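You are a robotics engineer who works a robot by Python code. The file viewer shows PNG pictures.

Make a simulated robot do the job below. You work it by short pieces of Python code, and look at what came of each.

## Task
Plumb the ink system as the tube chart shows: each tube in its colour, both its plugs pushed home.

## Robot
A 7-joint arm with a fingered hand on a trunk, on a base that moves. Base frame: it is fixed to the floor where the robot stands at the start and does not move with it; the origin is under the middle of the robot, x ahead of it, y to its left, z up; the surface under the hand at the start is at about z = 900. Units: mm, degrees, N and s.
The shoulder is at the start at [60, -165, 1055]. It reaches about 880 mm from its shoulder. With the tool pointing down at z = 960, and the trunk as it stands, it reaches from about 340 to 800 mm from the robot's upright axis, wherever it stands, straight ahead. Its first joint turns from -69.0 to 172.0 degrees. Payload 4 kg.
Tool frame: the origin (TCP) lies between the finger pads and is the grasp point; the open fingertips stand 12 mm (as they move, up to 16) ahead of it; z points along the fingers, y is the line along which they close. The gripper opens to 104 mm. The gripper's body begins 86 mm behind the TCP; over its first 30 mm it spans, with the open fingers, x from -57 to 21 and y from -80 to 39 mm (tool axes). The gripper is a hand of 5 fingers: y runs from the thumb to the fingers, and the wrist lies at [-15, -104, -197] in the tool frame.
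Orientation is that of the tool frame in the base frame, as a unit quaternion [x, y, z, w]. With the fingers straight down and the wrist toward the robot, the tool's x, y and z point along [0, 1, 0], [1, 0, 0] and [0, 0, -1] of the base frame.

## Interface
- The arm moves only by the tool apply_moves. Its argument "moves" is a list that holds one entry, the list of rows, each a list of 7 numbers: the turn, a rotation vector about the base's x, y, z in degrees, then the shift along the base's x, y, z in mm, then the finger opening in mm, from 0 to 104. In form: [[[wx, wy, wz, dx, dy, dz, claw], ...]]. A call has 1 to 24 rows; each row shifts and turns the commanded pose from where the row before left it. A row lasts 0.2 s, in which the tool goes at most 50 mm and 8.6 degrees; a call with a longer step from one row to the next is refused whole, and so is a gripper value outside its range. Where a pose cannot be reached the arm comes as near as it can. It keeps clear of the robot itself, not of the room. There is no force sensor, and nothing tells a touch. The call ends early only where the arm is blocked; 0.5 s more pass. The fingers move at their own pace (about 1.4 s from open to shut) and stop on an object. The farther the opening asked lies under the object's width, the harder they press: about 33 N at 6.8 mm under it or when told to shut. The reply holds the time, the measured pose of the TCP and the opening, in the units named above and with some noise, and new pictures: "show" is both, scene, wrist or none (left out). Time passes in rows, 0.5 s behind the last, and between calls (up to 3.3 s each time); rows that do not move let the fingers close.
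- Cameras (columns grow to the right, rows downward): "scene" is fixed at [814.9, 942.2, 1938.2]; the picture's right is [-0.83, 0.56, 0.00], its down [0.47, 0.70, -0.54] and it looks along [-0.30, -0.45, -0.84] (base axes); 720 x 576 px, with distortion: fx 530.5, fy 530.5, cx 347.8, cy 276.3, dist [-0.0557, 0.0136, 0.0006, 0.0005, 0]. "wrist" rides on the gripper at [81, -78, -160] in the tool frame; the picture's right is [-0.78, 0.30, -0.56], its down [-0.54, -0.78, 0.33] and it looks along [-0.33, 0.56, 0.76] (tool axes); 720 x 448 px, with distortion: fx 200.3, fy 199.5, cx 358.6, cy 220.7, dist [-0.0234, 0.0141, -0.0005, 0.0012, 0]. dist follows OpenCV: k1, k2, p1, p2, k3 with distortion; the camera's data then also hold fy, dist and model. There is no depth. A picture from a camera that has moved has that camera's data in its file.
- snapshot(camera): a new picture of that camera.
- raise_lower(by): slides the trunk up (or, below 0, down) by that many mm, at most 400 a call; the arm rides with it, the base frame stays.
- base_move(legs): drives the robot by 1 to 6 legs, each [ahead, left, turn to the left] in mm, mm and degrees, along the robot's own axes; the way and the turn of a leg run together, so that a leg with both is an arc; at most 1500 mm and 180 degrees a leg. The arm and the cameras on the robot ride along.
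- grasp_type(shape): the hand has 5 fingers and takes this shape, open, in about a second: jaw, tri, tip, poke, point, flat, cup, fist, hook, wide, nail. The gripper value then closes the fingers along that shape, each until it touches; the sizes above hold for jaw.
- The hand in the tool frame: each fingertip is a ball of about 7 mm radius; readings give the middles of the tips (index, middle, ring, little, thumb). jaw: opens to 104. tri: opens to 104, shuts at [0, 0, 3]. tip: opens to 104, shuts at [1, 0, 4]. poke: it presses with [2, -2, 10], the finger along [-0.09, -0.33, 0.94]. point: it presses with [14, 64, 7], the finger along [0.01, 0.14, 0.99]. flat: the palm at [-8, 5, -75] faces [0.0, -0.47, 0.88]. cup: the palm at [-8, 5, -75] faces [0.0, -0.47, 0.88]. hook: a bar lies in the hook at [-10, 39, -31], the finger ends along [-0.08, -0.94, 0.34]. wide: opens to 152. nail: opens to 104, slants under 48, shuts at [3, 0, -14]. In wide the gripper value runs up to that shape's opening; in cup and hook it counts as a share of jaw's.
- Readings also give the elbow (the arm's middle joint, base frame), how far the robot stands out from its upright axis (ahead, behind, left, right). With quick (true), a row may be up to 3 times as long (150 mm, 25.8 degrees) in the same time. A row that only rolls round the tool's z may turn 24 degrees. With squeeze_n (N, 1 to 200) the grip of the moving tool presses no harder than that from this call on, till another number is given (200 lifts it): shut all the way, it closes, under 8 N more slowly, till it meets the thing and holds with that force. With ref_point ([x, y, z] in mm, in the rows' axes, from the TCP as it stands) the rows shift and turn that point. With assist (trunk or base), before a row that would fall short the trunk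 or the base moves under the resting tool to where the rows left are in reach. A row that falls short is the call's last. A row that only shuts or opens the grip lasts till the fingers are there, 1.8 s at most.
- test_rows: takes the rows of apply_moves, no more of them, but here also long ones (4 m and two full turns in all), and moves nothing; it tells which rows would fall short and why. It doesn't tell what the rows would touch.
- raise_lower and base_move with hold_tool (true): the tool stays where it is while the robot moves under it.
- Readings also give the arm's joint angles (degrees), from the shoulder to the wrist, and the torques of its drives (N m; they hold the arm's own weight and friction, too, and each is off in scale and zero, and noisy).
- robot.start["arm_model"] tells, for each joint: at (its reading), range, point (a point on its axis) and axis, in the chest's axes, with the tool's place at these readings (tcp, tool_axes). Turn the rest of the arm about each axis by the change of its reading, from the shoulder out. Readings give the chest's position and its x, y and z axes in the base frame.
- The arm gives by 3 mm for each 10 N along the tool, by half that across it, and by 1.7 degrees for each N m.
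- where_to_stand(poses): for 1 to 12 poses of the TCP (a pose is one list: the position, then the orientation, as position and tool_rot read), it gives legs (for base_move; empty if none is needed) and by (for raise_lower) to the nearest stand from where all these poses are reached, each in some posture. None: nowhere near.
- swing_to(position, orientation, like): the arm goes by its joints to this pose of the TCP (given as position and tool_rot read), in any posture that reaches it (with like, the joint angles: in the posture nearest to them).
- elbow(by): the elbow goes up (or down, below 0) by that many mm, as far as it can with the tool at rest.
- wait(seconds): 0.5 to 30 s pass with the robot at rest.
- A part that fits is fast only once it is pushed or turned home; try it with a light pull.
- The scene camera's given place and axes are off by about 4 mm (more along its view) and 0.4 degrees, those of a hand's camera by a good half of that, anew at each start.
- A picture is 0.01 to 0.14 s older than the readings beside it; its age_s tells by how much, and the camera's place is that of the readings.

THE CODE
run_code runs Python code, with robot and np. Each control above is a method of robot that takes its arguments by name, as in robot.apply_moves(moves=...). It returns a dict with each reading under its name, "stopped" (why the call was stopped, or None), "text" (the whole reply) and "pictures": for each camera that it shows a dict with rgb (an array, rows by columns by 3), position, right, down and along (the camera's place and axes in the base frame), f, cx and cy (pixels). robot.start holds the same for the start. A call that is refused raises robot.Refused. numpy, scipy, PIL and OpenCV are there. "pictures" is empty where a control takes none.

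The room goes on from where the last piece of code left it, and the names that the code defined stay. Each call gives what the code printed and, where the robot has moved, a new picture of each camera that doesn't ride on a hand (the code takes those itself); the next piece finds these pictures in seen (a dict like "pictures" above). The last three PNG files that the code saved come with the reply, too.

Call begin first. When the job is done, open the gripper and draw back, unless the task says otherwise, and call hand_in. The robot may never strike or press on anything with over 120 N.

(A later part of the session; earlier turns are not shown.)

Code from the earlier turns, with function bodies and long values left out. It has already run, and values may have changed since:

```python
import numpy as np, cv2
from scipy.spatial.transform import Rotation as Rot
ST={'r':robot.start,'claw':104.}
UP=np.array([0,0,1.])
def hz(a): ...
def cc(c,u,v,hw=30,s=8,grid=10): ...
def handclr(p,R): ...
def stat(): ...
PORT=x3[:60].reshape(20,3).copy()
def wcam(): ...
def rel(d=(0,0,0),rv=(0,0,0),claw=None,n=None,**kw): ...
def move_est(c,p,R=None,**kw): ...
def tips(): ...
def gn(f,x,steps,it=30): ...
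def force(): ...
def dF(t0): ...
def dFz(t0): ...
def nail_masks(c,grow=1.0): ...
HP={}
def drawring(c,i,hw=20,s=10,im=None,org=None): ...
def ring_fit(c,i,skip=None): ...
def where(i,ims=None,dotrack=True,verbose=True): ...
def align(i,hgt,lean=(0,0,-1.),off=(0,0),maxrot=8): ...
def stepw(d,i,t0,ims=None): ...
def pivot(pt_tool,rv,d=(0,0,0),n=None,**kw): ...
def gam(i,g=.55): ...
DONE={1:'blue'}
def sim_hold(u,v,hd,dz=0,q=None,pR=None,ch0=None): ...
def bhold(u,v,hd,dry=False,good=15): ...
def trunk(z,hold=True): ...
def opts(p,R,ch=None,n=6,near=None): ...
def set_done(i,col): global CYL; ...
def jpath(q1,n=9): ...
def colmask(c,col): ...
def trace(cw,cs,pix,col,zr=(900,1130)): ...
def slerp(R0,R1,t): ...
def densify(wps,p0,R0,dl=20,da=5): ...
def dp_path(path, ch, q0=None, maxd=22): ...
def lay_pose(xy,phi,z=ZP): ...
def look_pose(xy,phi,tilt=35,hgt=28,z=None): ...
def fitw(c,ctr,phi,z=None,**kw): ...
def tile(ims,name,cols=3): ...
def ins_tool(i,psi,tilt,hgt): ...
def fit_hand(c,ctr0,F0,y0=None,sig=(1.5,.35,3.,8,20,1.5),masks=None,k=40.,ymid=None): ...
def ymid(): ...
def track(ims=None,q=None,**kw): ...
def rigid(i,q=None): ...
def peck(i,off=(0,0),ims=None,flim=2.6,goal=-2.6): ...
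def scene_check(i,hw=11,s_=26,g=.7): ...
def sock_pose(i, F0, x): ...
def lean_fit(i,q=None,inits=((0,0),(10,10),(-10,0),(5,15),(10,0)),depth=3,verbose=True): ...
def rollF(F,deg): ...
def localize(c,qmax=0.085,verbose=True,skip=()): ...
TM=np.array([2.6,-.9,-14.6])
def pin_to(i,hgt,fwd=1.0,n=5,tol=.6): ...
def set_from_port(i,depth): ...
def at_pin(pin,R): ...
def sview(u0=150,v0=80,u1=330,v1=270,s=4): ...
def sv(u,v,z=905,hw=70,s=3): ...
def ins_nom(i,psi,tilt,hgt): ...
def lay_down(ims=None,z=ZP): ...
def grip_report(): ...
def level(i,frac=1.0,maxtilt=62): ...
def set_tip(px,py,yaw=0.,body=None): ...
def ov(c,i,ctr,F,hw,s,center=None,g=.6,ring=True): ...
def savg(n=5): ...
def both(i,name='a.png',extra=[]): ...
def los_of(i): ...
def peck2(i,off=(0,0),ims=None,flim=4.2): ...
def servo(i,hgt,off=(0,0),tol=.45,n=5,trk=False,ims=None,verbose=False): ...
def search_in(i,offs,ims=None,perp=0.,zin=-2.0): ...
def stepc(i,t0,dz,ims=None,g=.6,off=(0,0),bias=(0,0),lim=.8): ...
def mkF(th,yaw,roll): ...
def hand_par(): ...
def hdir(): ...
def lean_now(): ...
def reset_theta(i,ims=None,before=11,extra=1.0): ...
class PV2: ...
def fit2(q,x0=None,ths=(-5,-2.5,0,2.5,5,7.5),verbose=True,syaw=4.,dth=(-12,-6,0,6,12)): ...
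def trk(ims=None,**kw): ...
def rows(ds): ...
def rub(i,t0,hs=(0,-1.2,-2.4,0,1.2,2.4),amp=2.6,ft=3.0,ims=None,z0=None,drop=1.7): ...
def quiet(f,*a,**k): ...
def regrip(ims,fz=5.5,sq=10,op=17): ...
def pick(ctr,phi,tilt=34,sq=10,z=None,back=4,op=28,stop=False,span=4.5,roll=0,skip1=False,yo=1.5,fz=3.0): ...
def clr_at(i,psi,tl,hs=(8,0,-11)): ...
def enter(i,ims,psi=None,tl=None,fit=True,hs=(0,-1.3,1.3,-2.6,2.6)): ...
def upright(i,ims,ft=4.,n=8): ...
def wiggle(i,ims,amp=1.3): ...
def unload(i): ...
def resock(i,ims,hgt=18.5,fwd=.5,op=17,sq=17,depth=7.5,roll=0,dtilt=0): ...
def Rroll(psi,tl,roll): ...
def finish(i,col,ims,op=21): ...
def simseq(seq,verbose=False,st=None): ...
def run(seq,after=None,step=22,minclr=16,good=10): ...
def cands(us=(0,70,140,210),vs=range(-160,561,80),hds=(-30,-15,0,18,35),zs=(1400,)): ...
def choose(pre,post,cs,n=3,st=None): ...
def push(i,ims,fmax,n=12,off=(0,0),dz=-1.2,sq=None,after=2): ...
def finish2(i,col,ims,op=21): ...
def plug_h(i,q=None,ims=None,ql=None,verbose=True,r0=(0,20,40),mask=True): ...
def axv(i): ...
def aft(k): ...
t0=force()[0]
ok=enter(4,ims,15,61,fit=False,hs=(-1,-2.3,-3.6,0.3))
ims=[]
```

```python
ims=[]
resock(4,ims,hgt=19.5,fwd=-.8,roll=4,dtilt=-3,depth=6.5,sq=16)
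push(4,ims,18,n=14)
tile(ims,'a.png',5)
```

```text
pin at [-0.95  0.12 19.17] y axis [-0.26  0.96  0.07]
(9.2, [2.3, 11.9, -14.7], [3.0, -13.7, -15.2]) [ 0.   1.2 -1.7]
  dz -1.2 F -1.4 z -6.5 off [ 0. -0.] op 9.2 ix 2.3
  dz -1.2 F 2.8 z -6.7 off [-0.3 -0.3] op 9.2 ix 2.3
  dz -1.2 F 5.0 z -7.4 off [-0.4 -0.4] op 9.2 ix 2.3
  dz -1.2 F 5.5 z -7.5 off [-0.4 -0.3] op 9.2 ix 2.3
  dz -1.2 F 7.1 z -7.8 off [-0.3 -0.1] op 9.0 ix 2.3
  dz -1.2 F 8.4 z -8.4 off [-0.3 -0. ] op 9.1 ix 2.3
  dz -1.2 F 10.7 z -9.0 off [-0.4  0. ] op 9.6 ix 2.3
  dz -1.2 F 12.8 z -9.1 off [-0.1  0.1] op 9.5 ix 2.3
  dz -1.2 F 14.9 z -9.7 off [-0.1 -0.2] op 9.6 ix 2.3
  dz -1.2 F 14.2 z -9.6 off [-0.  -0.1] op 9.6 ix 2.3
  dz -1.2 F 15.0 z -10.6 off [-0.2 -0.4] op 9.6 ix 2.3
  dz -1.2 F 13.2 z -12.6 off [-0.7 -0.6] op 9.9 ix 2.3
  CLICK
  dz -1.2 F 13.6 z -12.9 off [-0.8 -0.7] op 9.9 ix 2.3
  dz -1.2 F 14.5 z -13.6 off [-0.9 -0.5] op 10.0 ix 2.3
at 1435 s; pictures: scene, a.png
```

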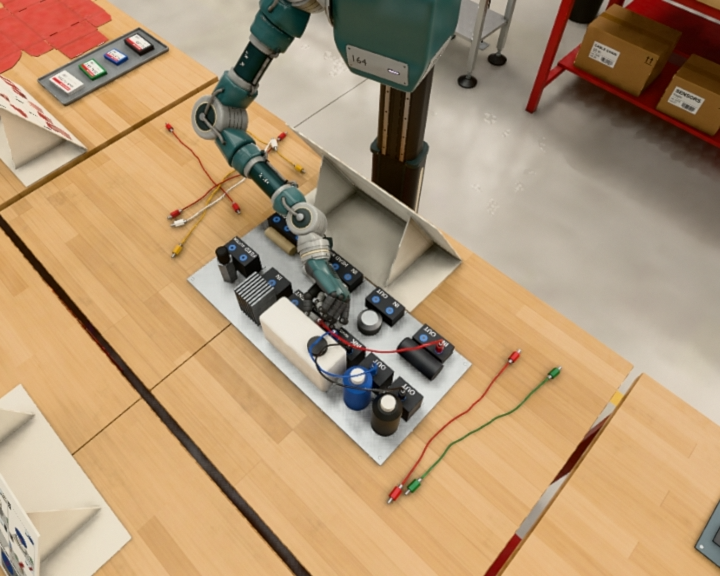

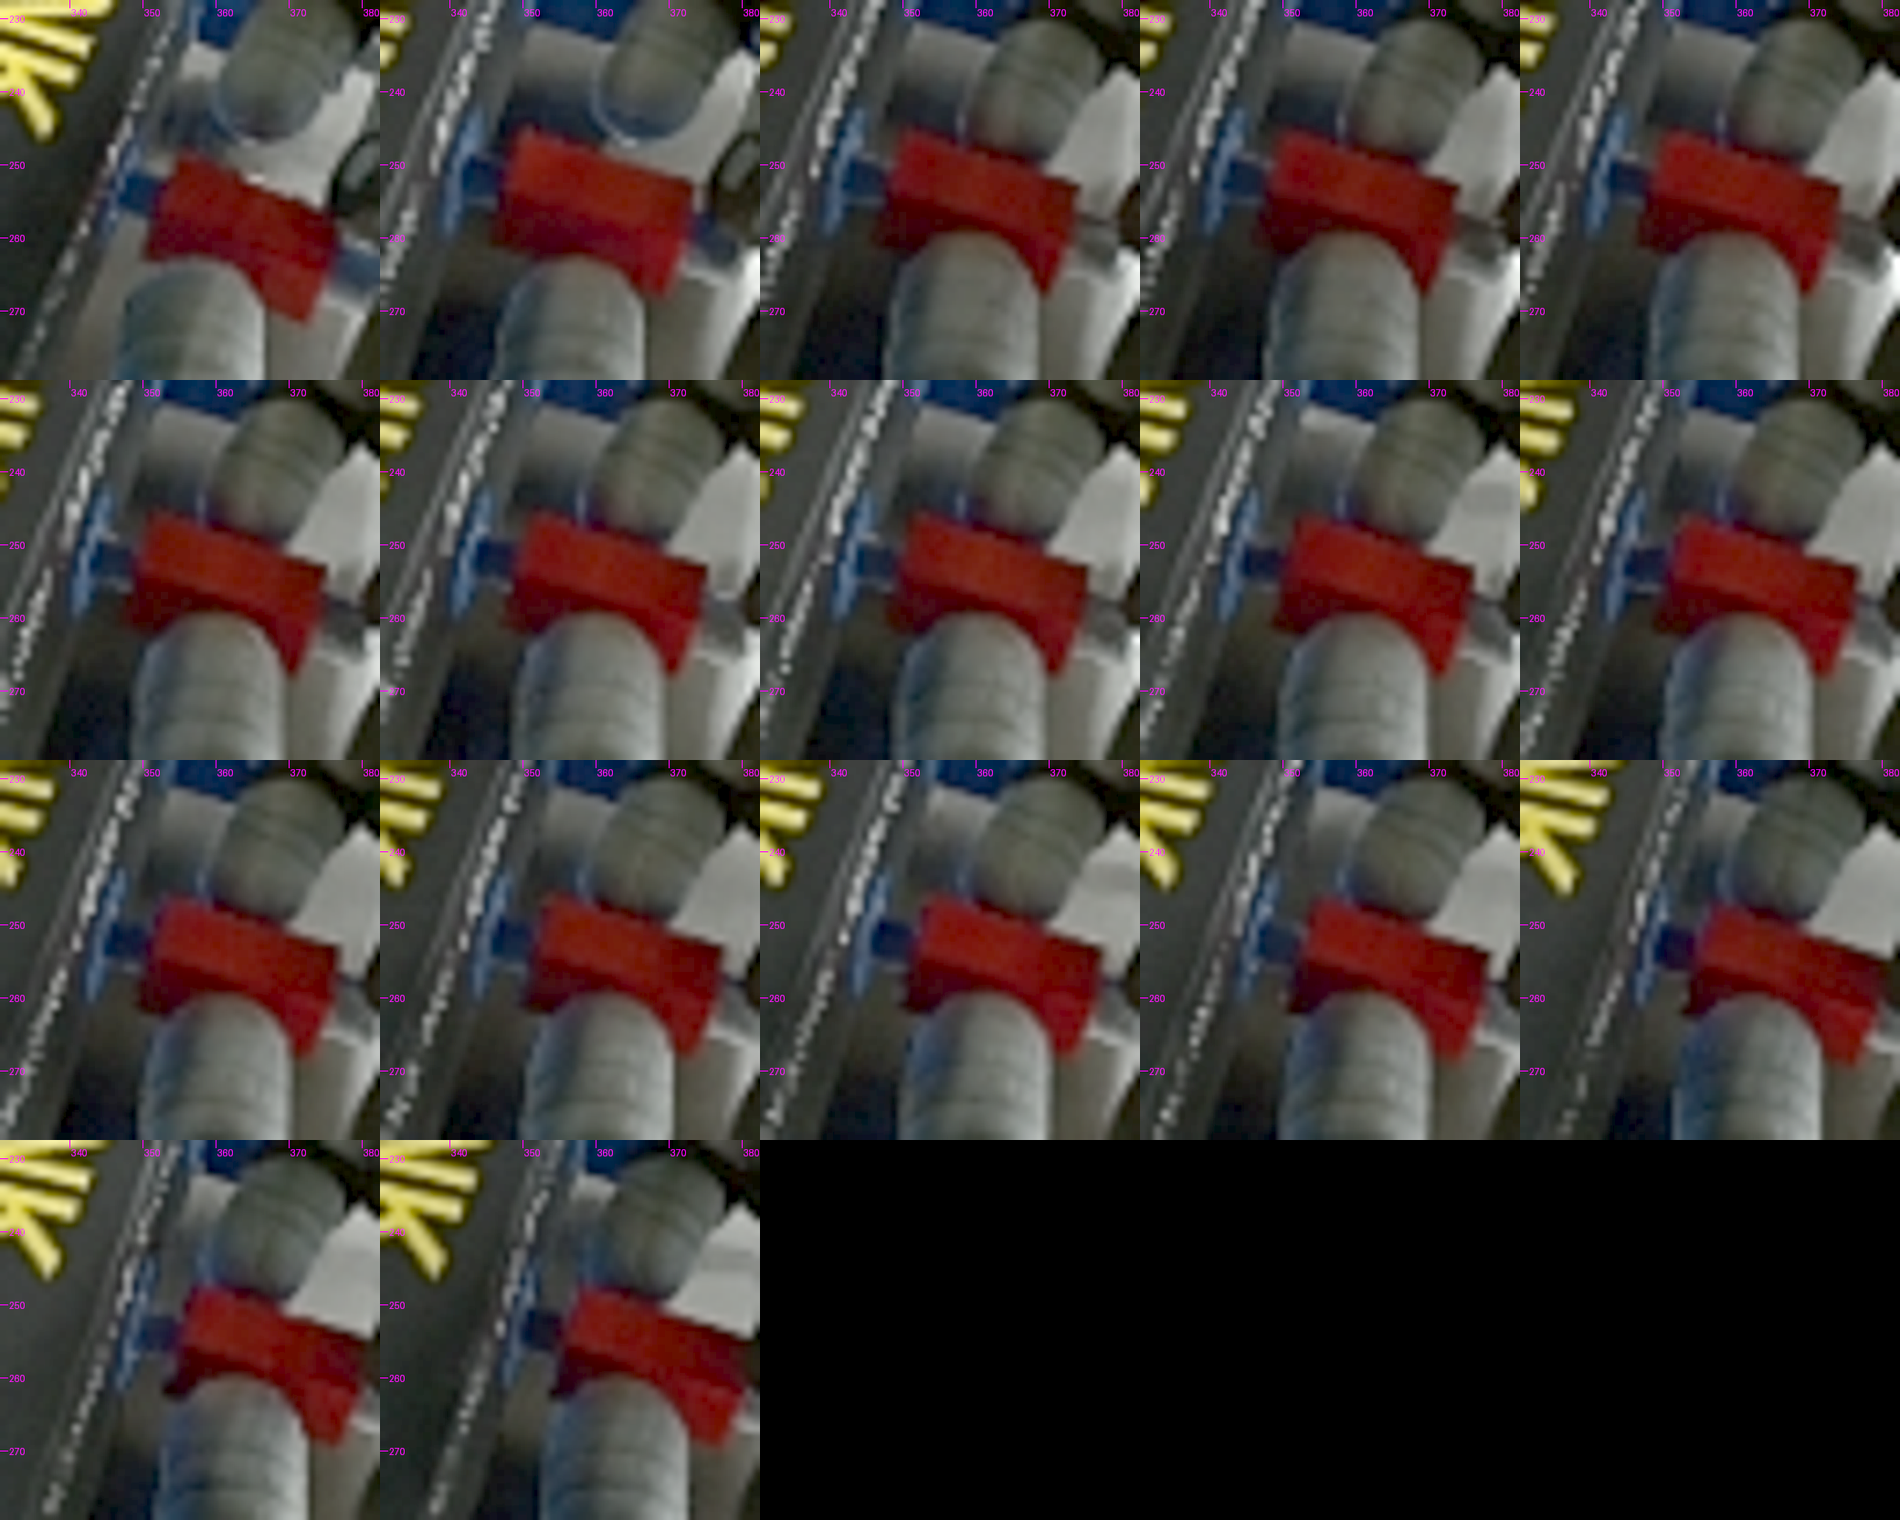

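```python
print(dF(HP['t0']).round(1))
def gapnow(i): return plug_h(i,HP['ql'],ql=HP['ql'],verbose=False,r0=(10,40))
def plug_h(i,q=None,ims=None,ql=None,verbose=True,r0=(0,20,40),mask=True,g0=(0.8,)):
    q=q or wcam(); ql=ql or localize(q,verbose=False,skip=tuple(DONE))
    F0=np.array([[0,0,-1.],[1,0,0],[0,-1,0]]).T
    m,mi=nail_masks(q); best=[]
    for r in r0:
      for g in g0:
        ps=lambda x:(PORT[i]+[x[2],x[3],11+x[0]],Rot.from_rotvec([0,0,x[1]],degrees=True).as_matrix()@F0)
        x=np.array([g,r,0,0])
        for band in (4,2):
            pv=PV2(ql,*ps(x),mask=m if mask else None,band=band); x,rr=gn(lambda x:np.r_[pv.res(*ps(x)),x[2:]*60],x,[.4,3,.3,.3],it=10)
        best.append(((rr**2).mean(),x))
    e,x=min(best,key=lambda t:t[0])
    if verbose: print('gap',round(e),x.round(1).tolist())
    if ims is not None:
        x0=x.copy(); x0[0]=0
        ims+=[ov(ql,i,*ps(x0),22,10),ov(ql,i,ps(x0)[0],None,22,10,ring=False)]
    return x[0]
def circ(i,r,ims=None,n=8):
    a=np.arange(n+1)*2*np.pi/n; P=np.vstack([[0,0,0],np.c_[r*np.cos(a),r*np.sin(a),0*a],[0,0,0]]); rows(list(np.diff(P,axis=0)))
    d=rigid(i); F=dF(HP['t0']); f=dFz(HP['t0']); print('  circ',r,'F %.1f z %.1f'%(f,d[2]),F.round(1),'op',ST['r']['opening'],'ix',ST['r']['fingertips'][0][0])
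    if ims is not None: ims.append(gam(cc(HP['ql'],357,254,26,8),.55))
    return f,d[2]
ims=[]
resock(4,ims,hgt=20,fwd=-.8,depth=6.5,sq=18)
push(4,ims,9,n=8); print(dF(HP['t0']).round(1))
ims=ims[:3]+ims[-1:]
for r in (1.2,2.2): circ(4,r,ims)
tile(ims,'a.png',3)
```

```text
[-1.  -0.4 14.8]
  pin at [-1.77 -0.37 19.52] y axis [-0.25  0.97  0.07]
(9.4, [4.4, 11.1, -14.2], [3.2, -12.9, -16.3]) [4.6 2.9 2.4]
  dz -1.2 F 7.2 z -6.5 off [-0.   0.1] op 9.3 ix 4.4
  dz -1.2 F 8.8 z -6.5 off [-0.   0.1] op 9.3 ix 4.4
  dz -1.2 F 10.2 z -6.6 off [-0.2 -0. ] op 9.3 ix 4.4
[ 4.3 -0.2  9.6]
  circ 1.2 F 10.6 z -7.0 [6.5 4.4 7.7] op 9.3 ix 4.4
  circ 2.2 F 8.8 z -6.8 [5.8 5.7 5.6] op 9.3 ix 4.4
at 1448 s; pictures: scene, a.png
```

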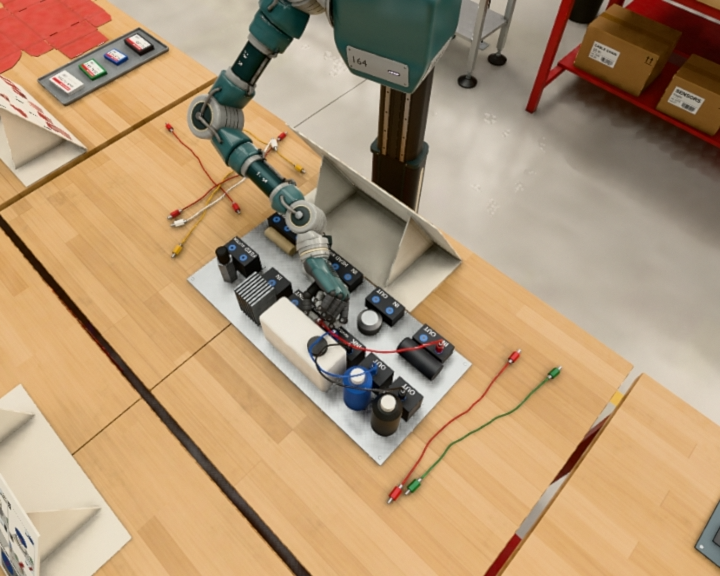

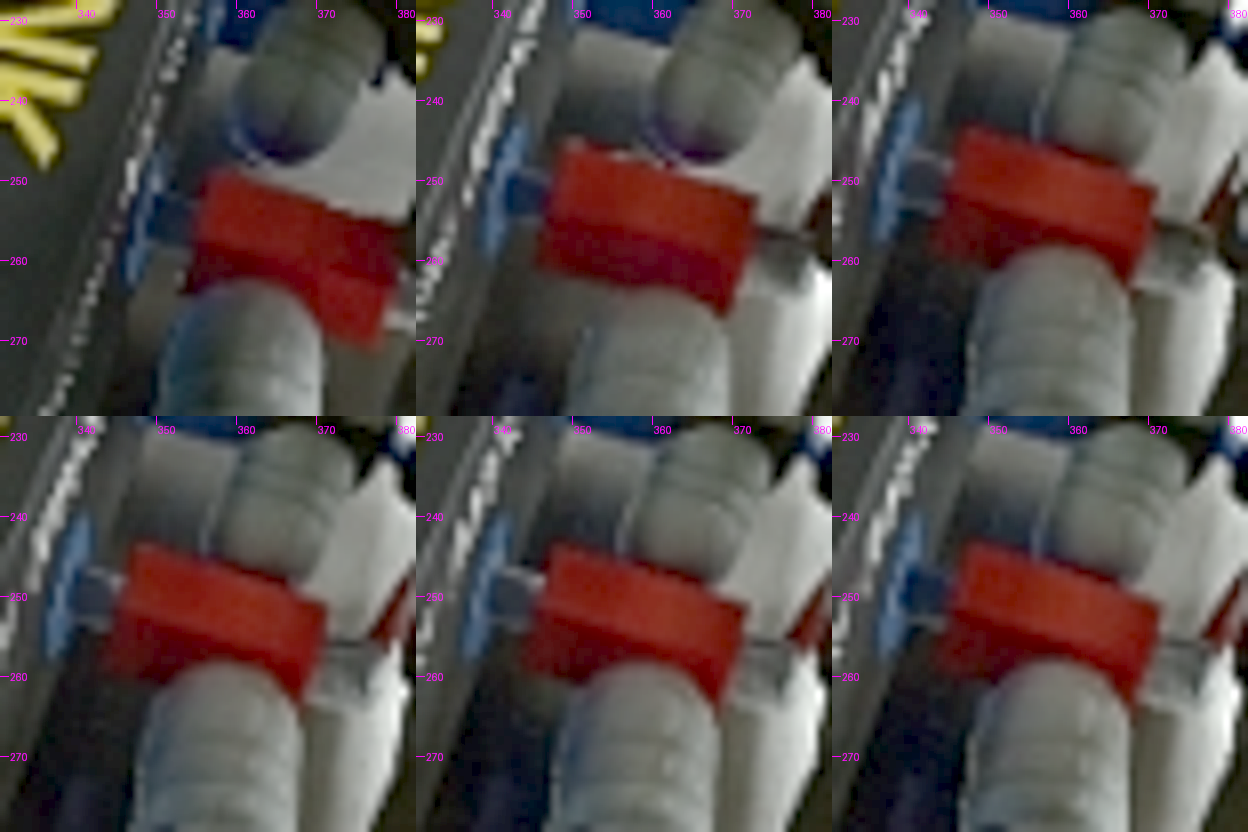

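```python
ims=[]; t0=HP['t0']
for k in range(4):
    F=dF(t0); m=np.clip(F[:2]*.3,-1.5,1.5); rel([m[0],m[1],0]); d=rigid(4); print(m.round(1),dF(t0).round(1),round(dFz(t0),1),d.round(1)); ims.append(gam(cc(HP['ql'],357,254,26,8),.55))
tile(ims,'a.png',4)
```

```text
[1.5 1.5] [ 2.1 -0.5  8.7] 8.8 [ 0.2 -0.1 -6.8]
[ 0.6 -0.1] [3.3 0.6 7.3] 8.1 [ 0.3 -0.  -6.8]
[1.  0.2] [-0.4 -2.8  9.5] 8.4 [ 0.3  0.  -6.9]
[-0.1 -0.8] [2.2 0.5 9.2] 9.7 [ 0.4 -0.  -6.9]
at 1449 s; pictures: scene, a.png
```

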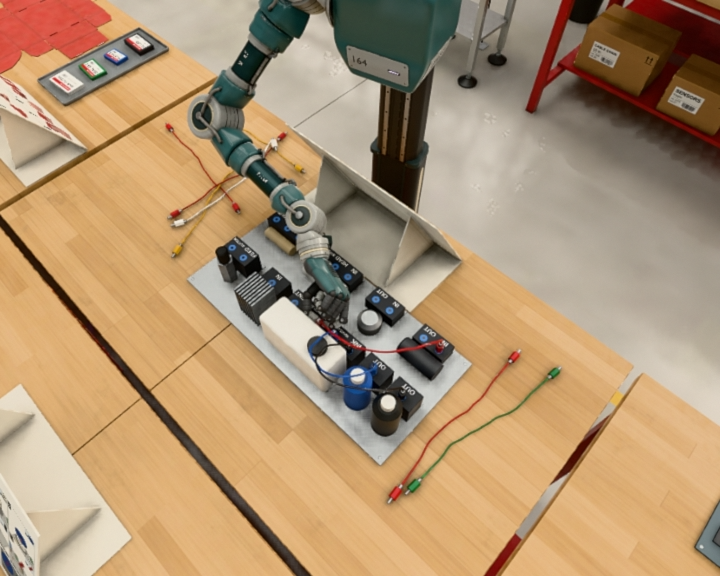

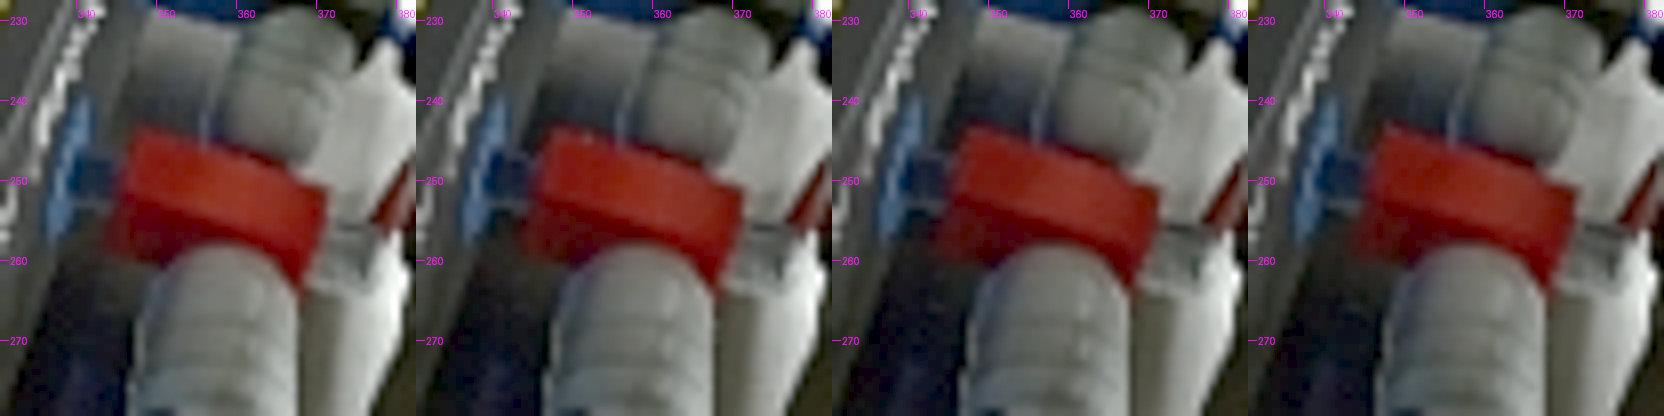

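```python
def pushf(i,ims,fmax,n=12,dz=-1.2,after=2,g=.2):
    t0=HP['t0']; z=rigid(i)[2]; f0=dFz(t0); left=None; Fl=dF(t0)[:2]
    for k in range(n):
        m=np.clip(Fl*g,-.8,.8); rel([m[0],m[1],dz]); d=rigid(i)[2]; f=dFz(t0); F=dF(t0); Fl=.6*F[:2]+.4*Fl*.5
        ims.append(gam(cc(HP['ql'],357,254,26,8),.55)); print('  F %.1f z %.1f'%(f,d),F.round(1),'op',ST['r']['opening'],'ix',ST['r']['fingertips'][0][0])
        if left is not None:
            left-=1
            if left<=0: break
        elif d-z<-1.7 and f0>8: left=after; print('  JUMP')
        z=d; f0=f
        if f>fmax or ST['r']['fingertips'][0][0]>7.5 or ST['r']['opening']<4.5: break
    return f,d
ims=[]; pushf(4,ims,20,n=10); tile(ims,'a.png',5)
```

```text
F 11.6 z -6.8 [ 0.7 -1.7 12.1] op 9.3 ix 4.4
  F 13.0 z -7.0 [ 0.4 -0.3 13.1] op 9.3 ix 4.4
  F 14.9 z -7.1 [ 1.2 -1.1 15.1] op 9.4 ix 4.4
  F 14.9 z -7.8 [-0.3 -1.9 15.7] op 9.4 ix 4.4
  F 15.9 z -8.1 [-0.8 -3.  17.2] op 9.4 ix 4.4
  F 17.4 z -8.6 [ 0.4 -1.5 17.9] op 9.5 ix 4.4
  F 18.7 z -9.5 [ 0.4 -1.5 19.2] op 9.5 ix 4.4
  F 20.5 z -10.5 [ 1.8 -0.2 20.3] op 9.5 ix 4.4
at 1453 s; pictures: scene, a.png
```

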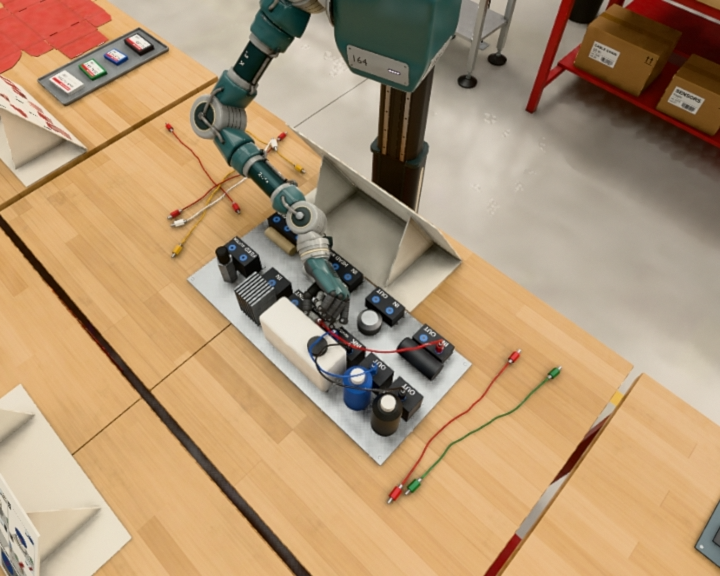

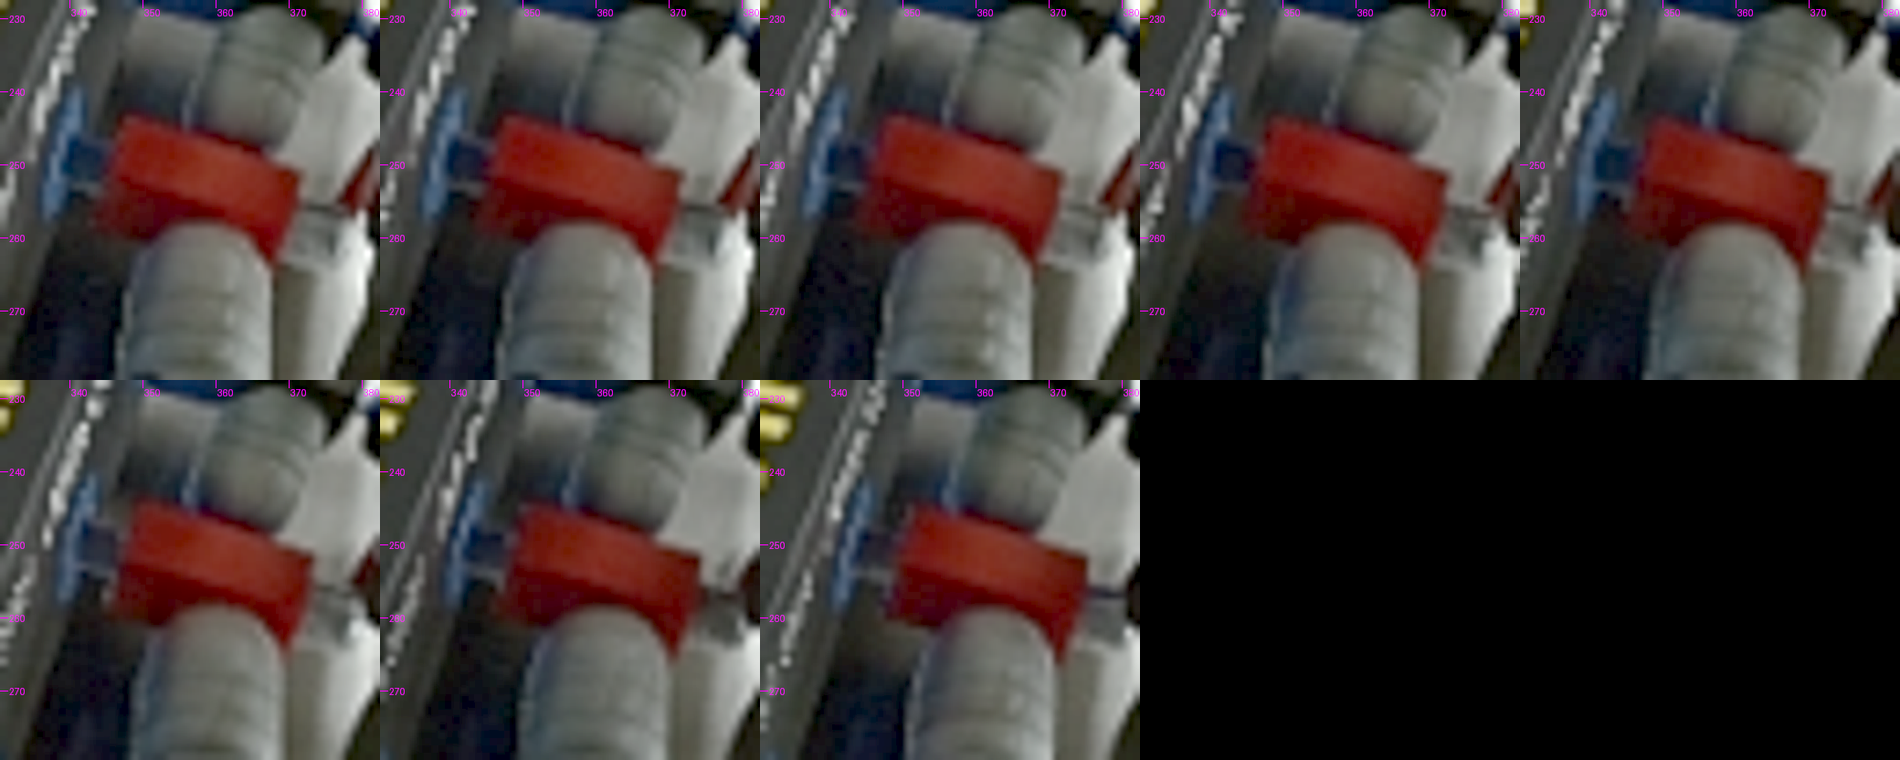

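```python
ims=[]; rel([0,0,2.4]); rigid(4); print(dFz(t0))
print(handclr(HP['p'],HP['R'])[0].round())
for r in (1.5,3): 
    f,z=circ(4,r,ims)
s=savg(); ims.append(cc(s,322,315,26,8)); ims.append(gam(cc(HP['ql'],357,245,70,3),.55))
tile(ims,'a.png',4)
```

```text
14.691109139984352
[ 9.  4. -0. 19. 33. 15. 17. 27. 38. 34. 56. 46.  3. 21. 24. 36. 44. 52. 65. 86. 92. 34. 26. 66.]
  circ 1.5 F 15.1 z -10.4 [-0.   1.5 14.6] op 9.3 ix 5.8
  circ 3 F 15.4 z -10.4 [-0.4  1.1 15.1] op 9.5 ix 5.8
at 1458 s; pictures: scene, a.png
```

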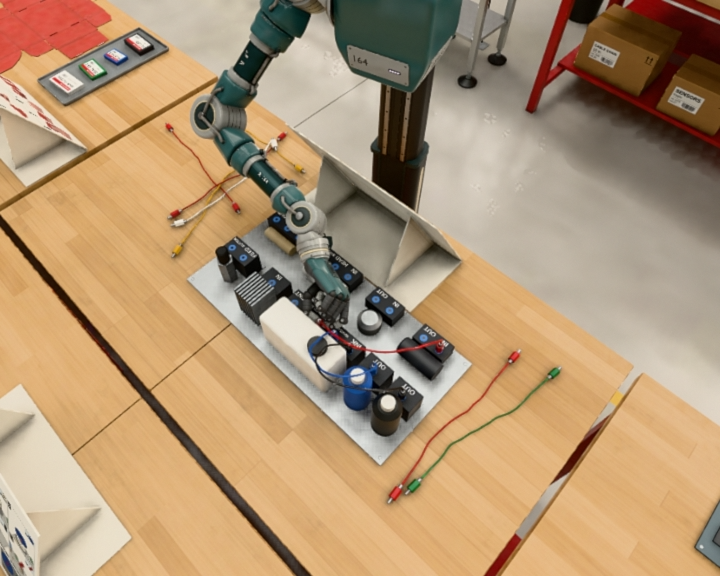

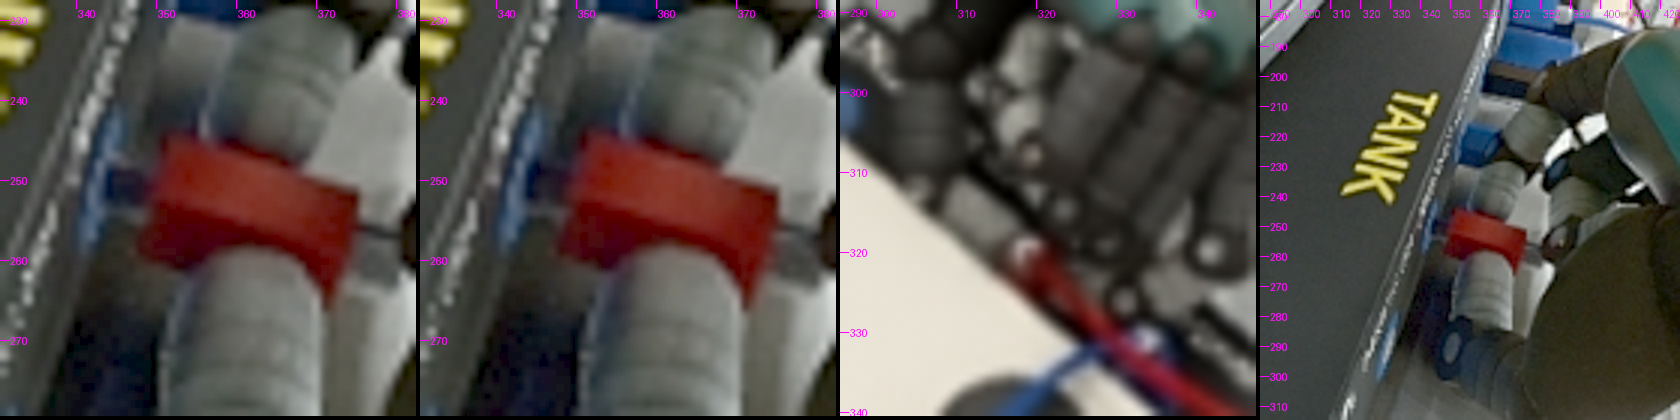

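```python
def scan_pose(i,psis,tilts,rolls,hs=(20,13),fwd=0,n=12):
    o=[]
    for ps in psis:
        for tl in tilts:
            for ro in rolls:
                R=Rroll(ps,tl,ro); b=np.min([handclr(PORT[i]+h*UP+fwd*hz(ps)-R@TM,R)[0] for h in hs],0); c=handclr(PORT[i]+hs[0]*UP-R@TM,R)[1].min()
                bb=b.copy(); bb[[0,1]]+=20
                o.append((min(bb[:17].min(),bb[17:].min()/3,c/6),ps,tl,ro,b,c))
    o.sort(key=lambda t:-t[0])
    for s,ps,tl,ro,b,c in o[:n]: print(round(s,1),ps,tl,ro,b[:17].round().astype(int).tolist(),b[17:].min().round(),c.round())
scan_pose(4,range(5,40,4),range(20,62,5),(0,4,8))
```

```text
1.4 17 60 4 [4, 2, 1, 18, 29, 12, 18, 26, 36, 31, 54, 43, 2, 17, 18, 30, 38] 16.0 88.0
1.3 17 60 0 [3, 3, 1, 15, 27, 10, 19, 24, 36, 32, 54, 42, 2, 20, 21, 32, 39] 22.0 82.0
1.1 17 55 4 [4, 2, 1, 19, 31, 11, 16, 23, 33, 29, 51, 43, 2, 19, 21, 33, 41] 31.0 90.0
1.1 17 55 0 [3, 3, 1, 17, 29, 9, 17, 23, 33, 29, 51, 41, 2, 19, 24, 36, 42] 37.0 84.0
1.0 17 50 8 [5, 1, 1, 19, 35, 13, 14, 21, 31, 26, 49, 43, 1, 17, 21, 33, 38] 40.0 100.0
0.8 17 50 4 [4, 2, 1, 18, 33, 11, 15, 21, 31, 27, 49, 42, 1, 17, 21, 35, 39] 46.0 94.0
0.7 17 50 0 [3, 3, 1, 17, 31, 8, 15, 20, 30, 27, 48, 40, 1, 18, 22, 37, 40] 49.0 89.0
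0.7 17 45 8 [5, 2, 1, 18, 34, 12, 13, 18, 29, 24, 46, 41, 1, 15, 18, 30, 35] 42.0 107.0
0.6 17 55 8 [5, 1, 1, 19, 32, 13, 16, 24, 34, 28, 51, 45, 1, 17, 19, 30, 40] 25.0 96.0
0.5 17 45 4 [4, 2, 0, 17, 33, 10, 13, 18, 28, 25, 46, 41, 1, 15, 19, 32, 37] 45.0 102.0
0.4 17 45 0 [3, 3, 0, 16, 32, 8, 13, 17, 27, 25, 46, 39, 1, 16, 20, 35, 38] 47.0 97.0
0.3 17 40 8 [5, 2, 0, 18, 34, 11, 11, 16, 27, 23, 44, 38, 0, 12, 16, 28, 33] 40.0 116.0
at 1458 s; pictures: none, as the robot has not moved
```

```python
ims=[]; unload(4); rel(claw=17,n=2); rel([-2,0,3]); rigid(4); g=plug_h(4,HP['ql'],ql=HP['ql'],g0=(5,)); ims.append(gam(cc(HP['ql'],357,254,26,8),.55))
pivot(TM,[0,0,2]); quiet(pin_to,4,g+22+8.5,-1.0); p,R=HP['p'],HP['R']; print('pin',p+R@TM-PORT[4]); ims.append(gam(cc(HP['ql'],352,254,30,7),.55))
HP['t0']=t0=force()[0]; rel(claw=9,n=2,squeeze_n=8); print(tips(),dF(t0).round(1)); rigid(4); ims.append(gam(cc(HP['ql'],352,254,30,7),.55)); ims.append(cc(savg(),322,315,26,8))
tile(ims,'a.png',4)
```

```text
gap 74 [6.1, 44.2, -0.9, 1.4]
pin [-0.07 -0.93 37.04]
(11.2, [3.2, 14.7, -13.7], [4.5, -11.0, -14.9]) [-0.8 -7.8  1.1]
at 1469 s; pictures: scene, a.png
```

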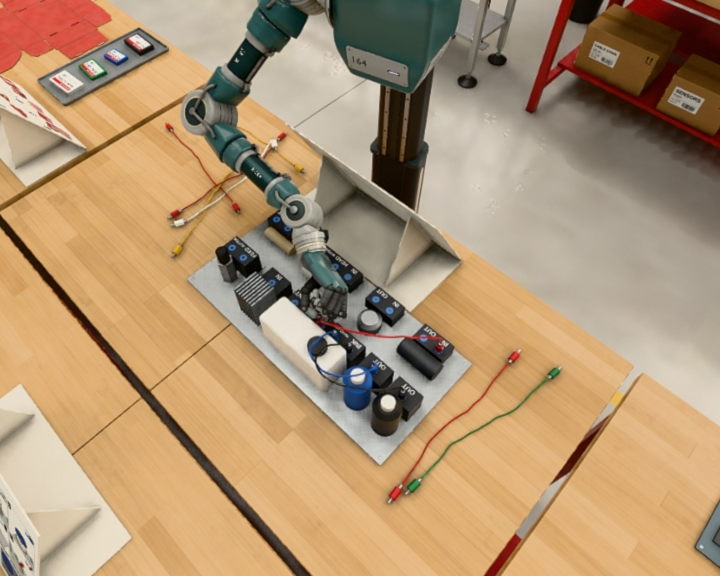

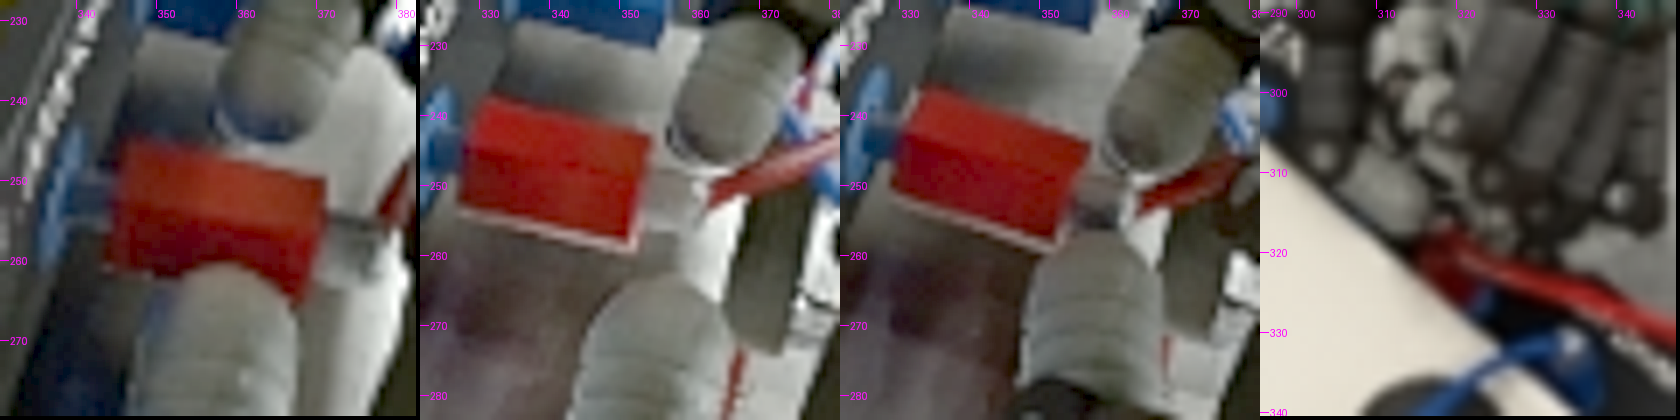

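```python
ims=[]; rel(claw=18,n=2); print(tips(),dF(t0).round(1)); rigid(4)
R1=Rroll(18,58,7); move_est(wcam(),PORT[4]+31*UP-3.5*hz(18)-R1@TM,R1); quiet(pin_to,4,24,-3.0); p,R=HP['p'],HP['R']; print('pin',p+R@TM-PORT[4],R[:,1]); print(handclr(p,R)[0].round()); print(handclr(p-6*UP,R)[0].round())
ims.append(gam(cc(HP['ql'],355,250,34,6),.55))
HP['t0']=t0=force()[0]; rel(claw=0,squeeze_n=15); rel(n=2); print(tips(),dF(t0).round(1)); set_from_port(4,5.5); ims.append(gam(cc(HP['ql'],355,250,34,6),.55)); ims.append(cc(savg(),322,315,26,8))
tile(ims,'a.png',4)
```

```text
(22.6, [3.7, 17.1, -13.4], [1.8, -16.5, -16.4]) [-1.8  1.2 -0.1]
pin [-3.42 -1.12 24.01] [-0.3   0.95  0.11]
[14.  8.  7. 27. 42. 24. 22. 35. 46. 41. 63. 55.  5. 23. 29. 40. 50. 56. 67. 86. 93. 36. 28. 68.]
[10.  7.  5. 25. 36. 19. 21. 31. 42. 36. 59. 51.  5. 21. 23. 34. 45. 51. 62. 81. 87. 30. 22. 62.]
(10.5, [2.8, 12.4, -13.5], [6.3, -11.6, -16.6]) [ 6.5  0.8 -7.8]
at 1480 s; pictures: scene, a.png
```

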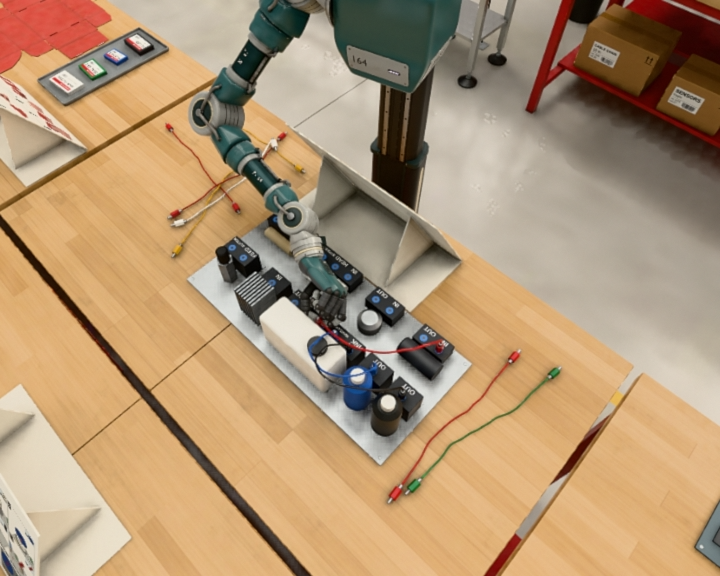

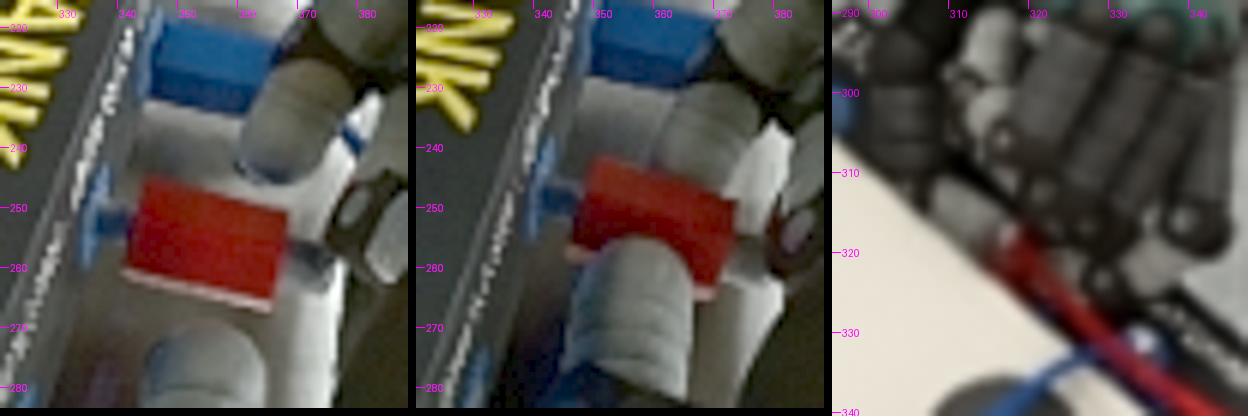

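```python
ims=[]
for k in range(3):
    F=dF(t0); m=np.clip(F*.35,-2.2,2.2); rel(m); rigid(4); p,R=HP['p'],HP['R']; print(m.round(1),dF(t0).round(1),(p+R@TM-PORT[4]).round(1),tips())
print(handclr(p,R)[0].round()); ims.append(gam(cc(HP['ql'],357,254,26,8),.55)); set_from_port(4,5.5)
pushf(4,ims,16,n=11); tile(ims,'a.png',5)
```

```text
[ 2.2  0.3 -2.2] [ 2.5 -2.9 -3.3] [ 1.7 -3.4 20.2] (10.4, [2.8, 12.4, -13.5], [6.3, -11.6, -16.6])
[ 0.9 -1.  -1.2] [ 1.8 -0.6 -2.3] [ 1.7 -3.4 20.1] (10.4, [2.8, 12.4, -13.5], [6.3, -11.6, -16.6])
[ 0.6 -0.2 -0.8] [ 2.5 -0.1 -2.4] [ 1.8 -3.6 20. ] (10.1, [2.8, 12.4, -13.5], [6.7, -10.7, -17.1])
[10.  2.  4. 22. 36. 20. 16. 28. 40. 35. 57. 49. -1. 17. 22. 35. 43. 50. 61. 79. 86. 31. 23. 63.]
  F 0.4 z -5.7 [ 0.6 -2.   1.1] op 10.1 ix 2.8
  F 1.9 z -6.0 [-1.3 -4.7  3.9] op 10.1 ix 2.8
  F 4.3 z -6.3 [-2.1 -4.5  6.3] op 10.1 ix 3.1
  F 6.7 z -6.9 [-0.9 -3.8  8.2] op 10.3 ix 3.1
  F 6.5 z -7.0 [2.4 1.8 5.4] op 10.3 ix 3.1
  F 8.5 z -7.9 [-0.5 -3.1  9.7] op 10.4 ix 3.1
  F 8.5 z -8.9 [-1.7 -2.4  9.7] op 10.4 ix 3.1
  F 8.6 z -8.9 [-2.6 -2.7 10.1] op 10.4 ix 3.1
  F 9.8 z -10.8 [0.1 0.9 9.4] op 11.2 ix 3.0
  JUMP
  F 11.3 z -11.7 [ 0.  -0.3 11.5] op 10.9 ix 3.0
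  F 6.8 z -15.3 [1.3 2.9 5.5] op 10.9 ix 3.0
at 1486 s; pictures: scene, a.png
```

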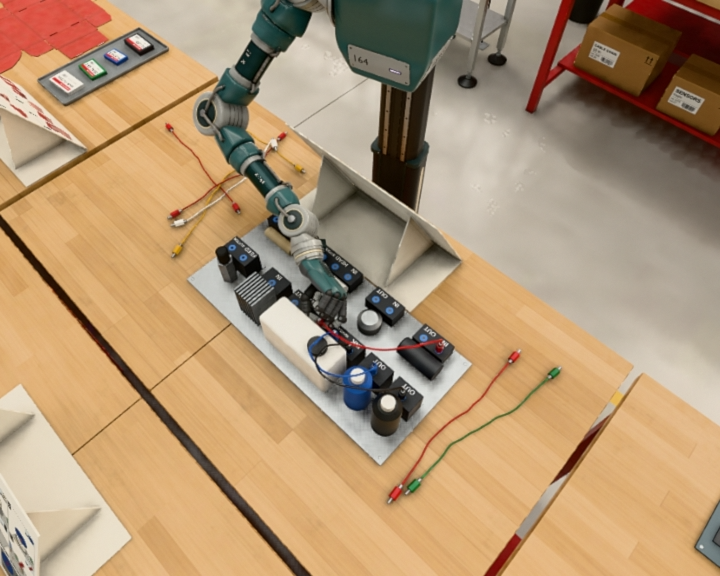

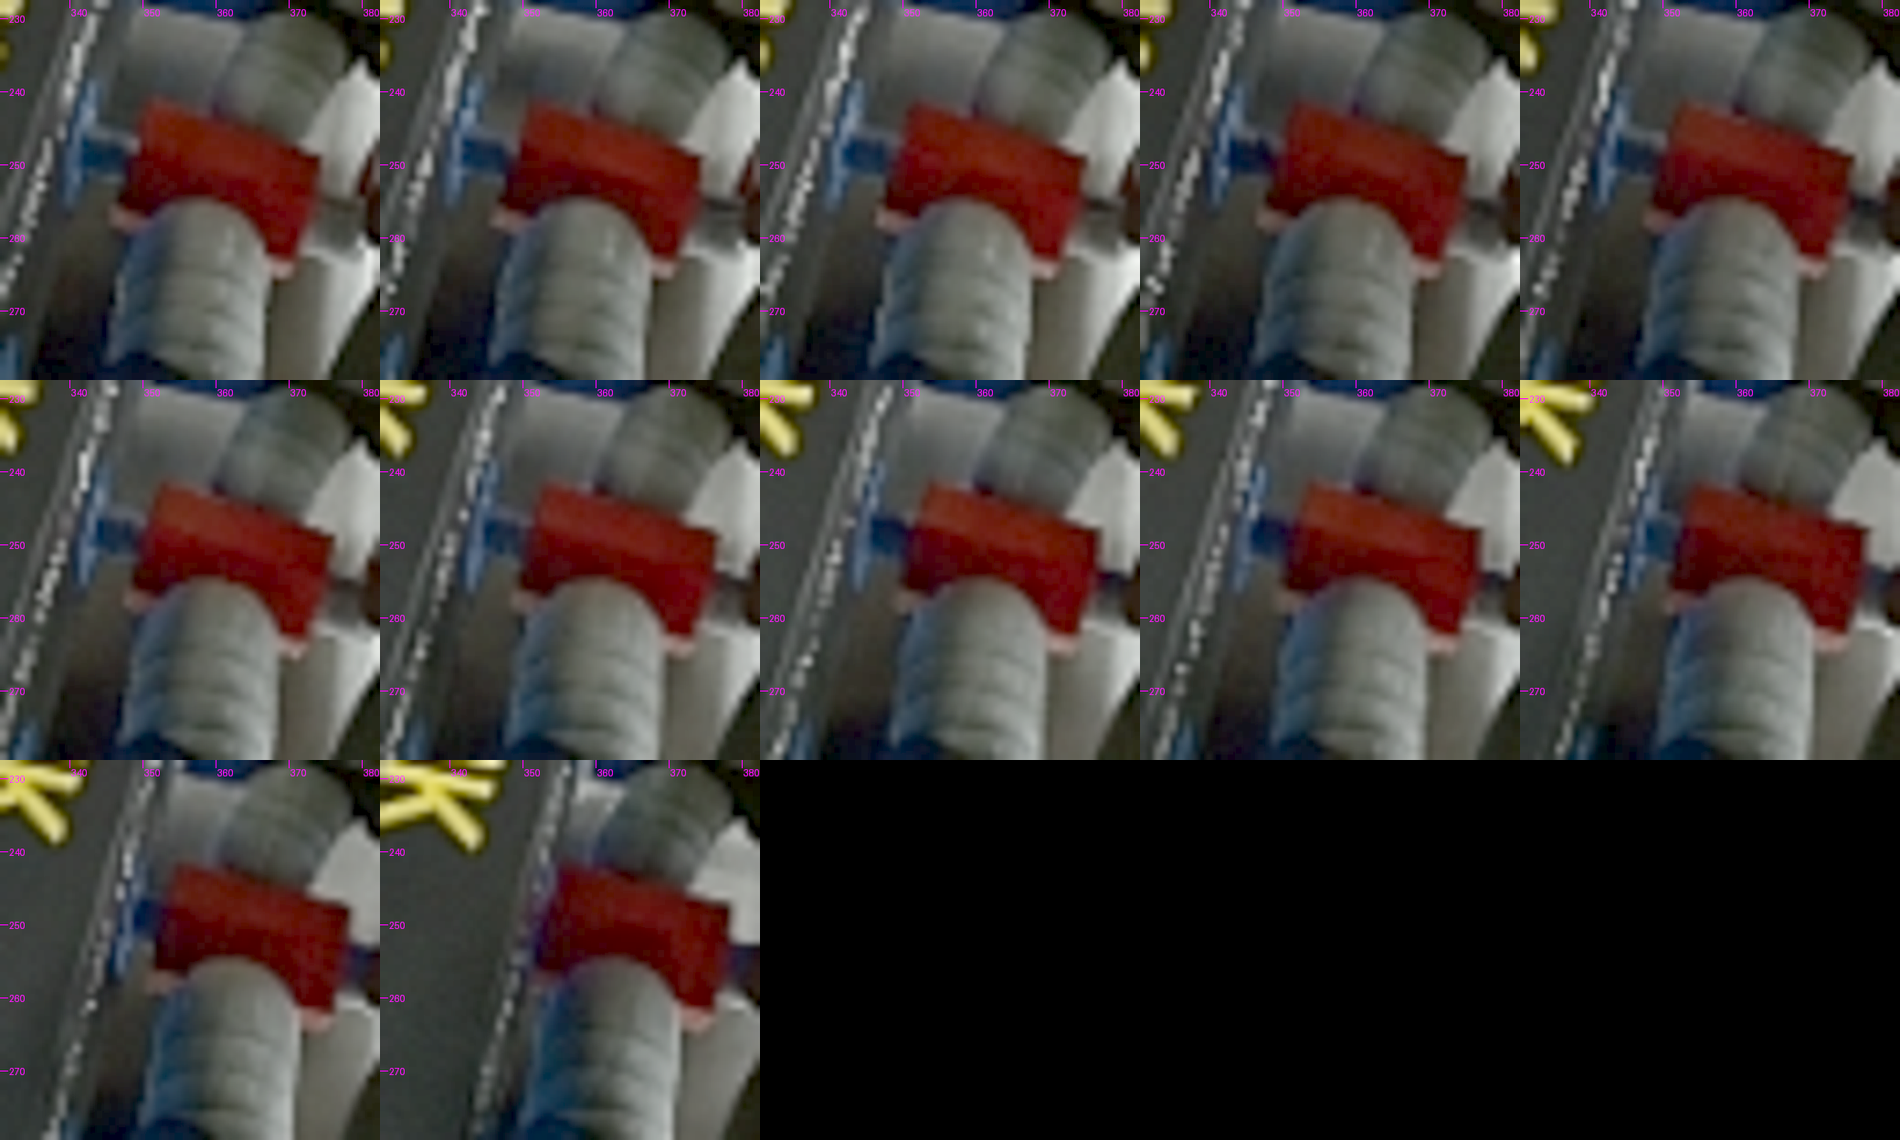

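```python
ims=[]; pushf(4,ims,10.5,n=3)
def finish3(i,col,ims,op=20,pull=-3):
    t0=HP['t0']; f=dFz(t0); L=[]
    for k in range(16):
        if f<pull: break
        F=dF(t0); m=np.clip(F[:2]*.15,-.6,.6); rel([m[0],m[1],2.0 if f>4 else 1.1]); f=dFz(t0); L.append(round(float(f),1))
    rigid(i); ims.append(gam(cc(HP['ql'],357,254,26,8),.55)); print('  unload',L)
    if f<-1: rel([0,0,-min(3,-f*.6)])
    rel(claw=op,n=2); rel([0,0,8]); rigid(i); set_done(i,col); return plug_h(i,ims=ims)
finish3(4,'red',ims); tile(ims,'a.png',4); stat()
```

```text
F 7.3 z -15.4 [-0.6 -0.3  7.5] op 10.9 ix 3.0
  F 8.4 z -15.4 [-1.5 -1.8  9.3] op 10.9 ix 3.0
  F 10.2 z -16.1 [0.9 1.3 9.6] op 10.7 ix 3.0
  unload [8.3, 4.7, 1.5, 0.7, -0.8, -2.4, -4.3]
gap 52 [0.4, 19.2, -0.5, 0.9]
t 1492.7 tcp [678.69 356.81 973.4 ] q [ 36.  27. -81.  96. -22. -23.   6.] elb [ 521. -114. 1153.] open 23.9 clr [27. -3.] chest [ 202.  121. 1400.]
at 1493 s; pictures: scene, a.png
```

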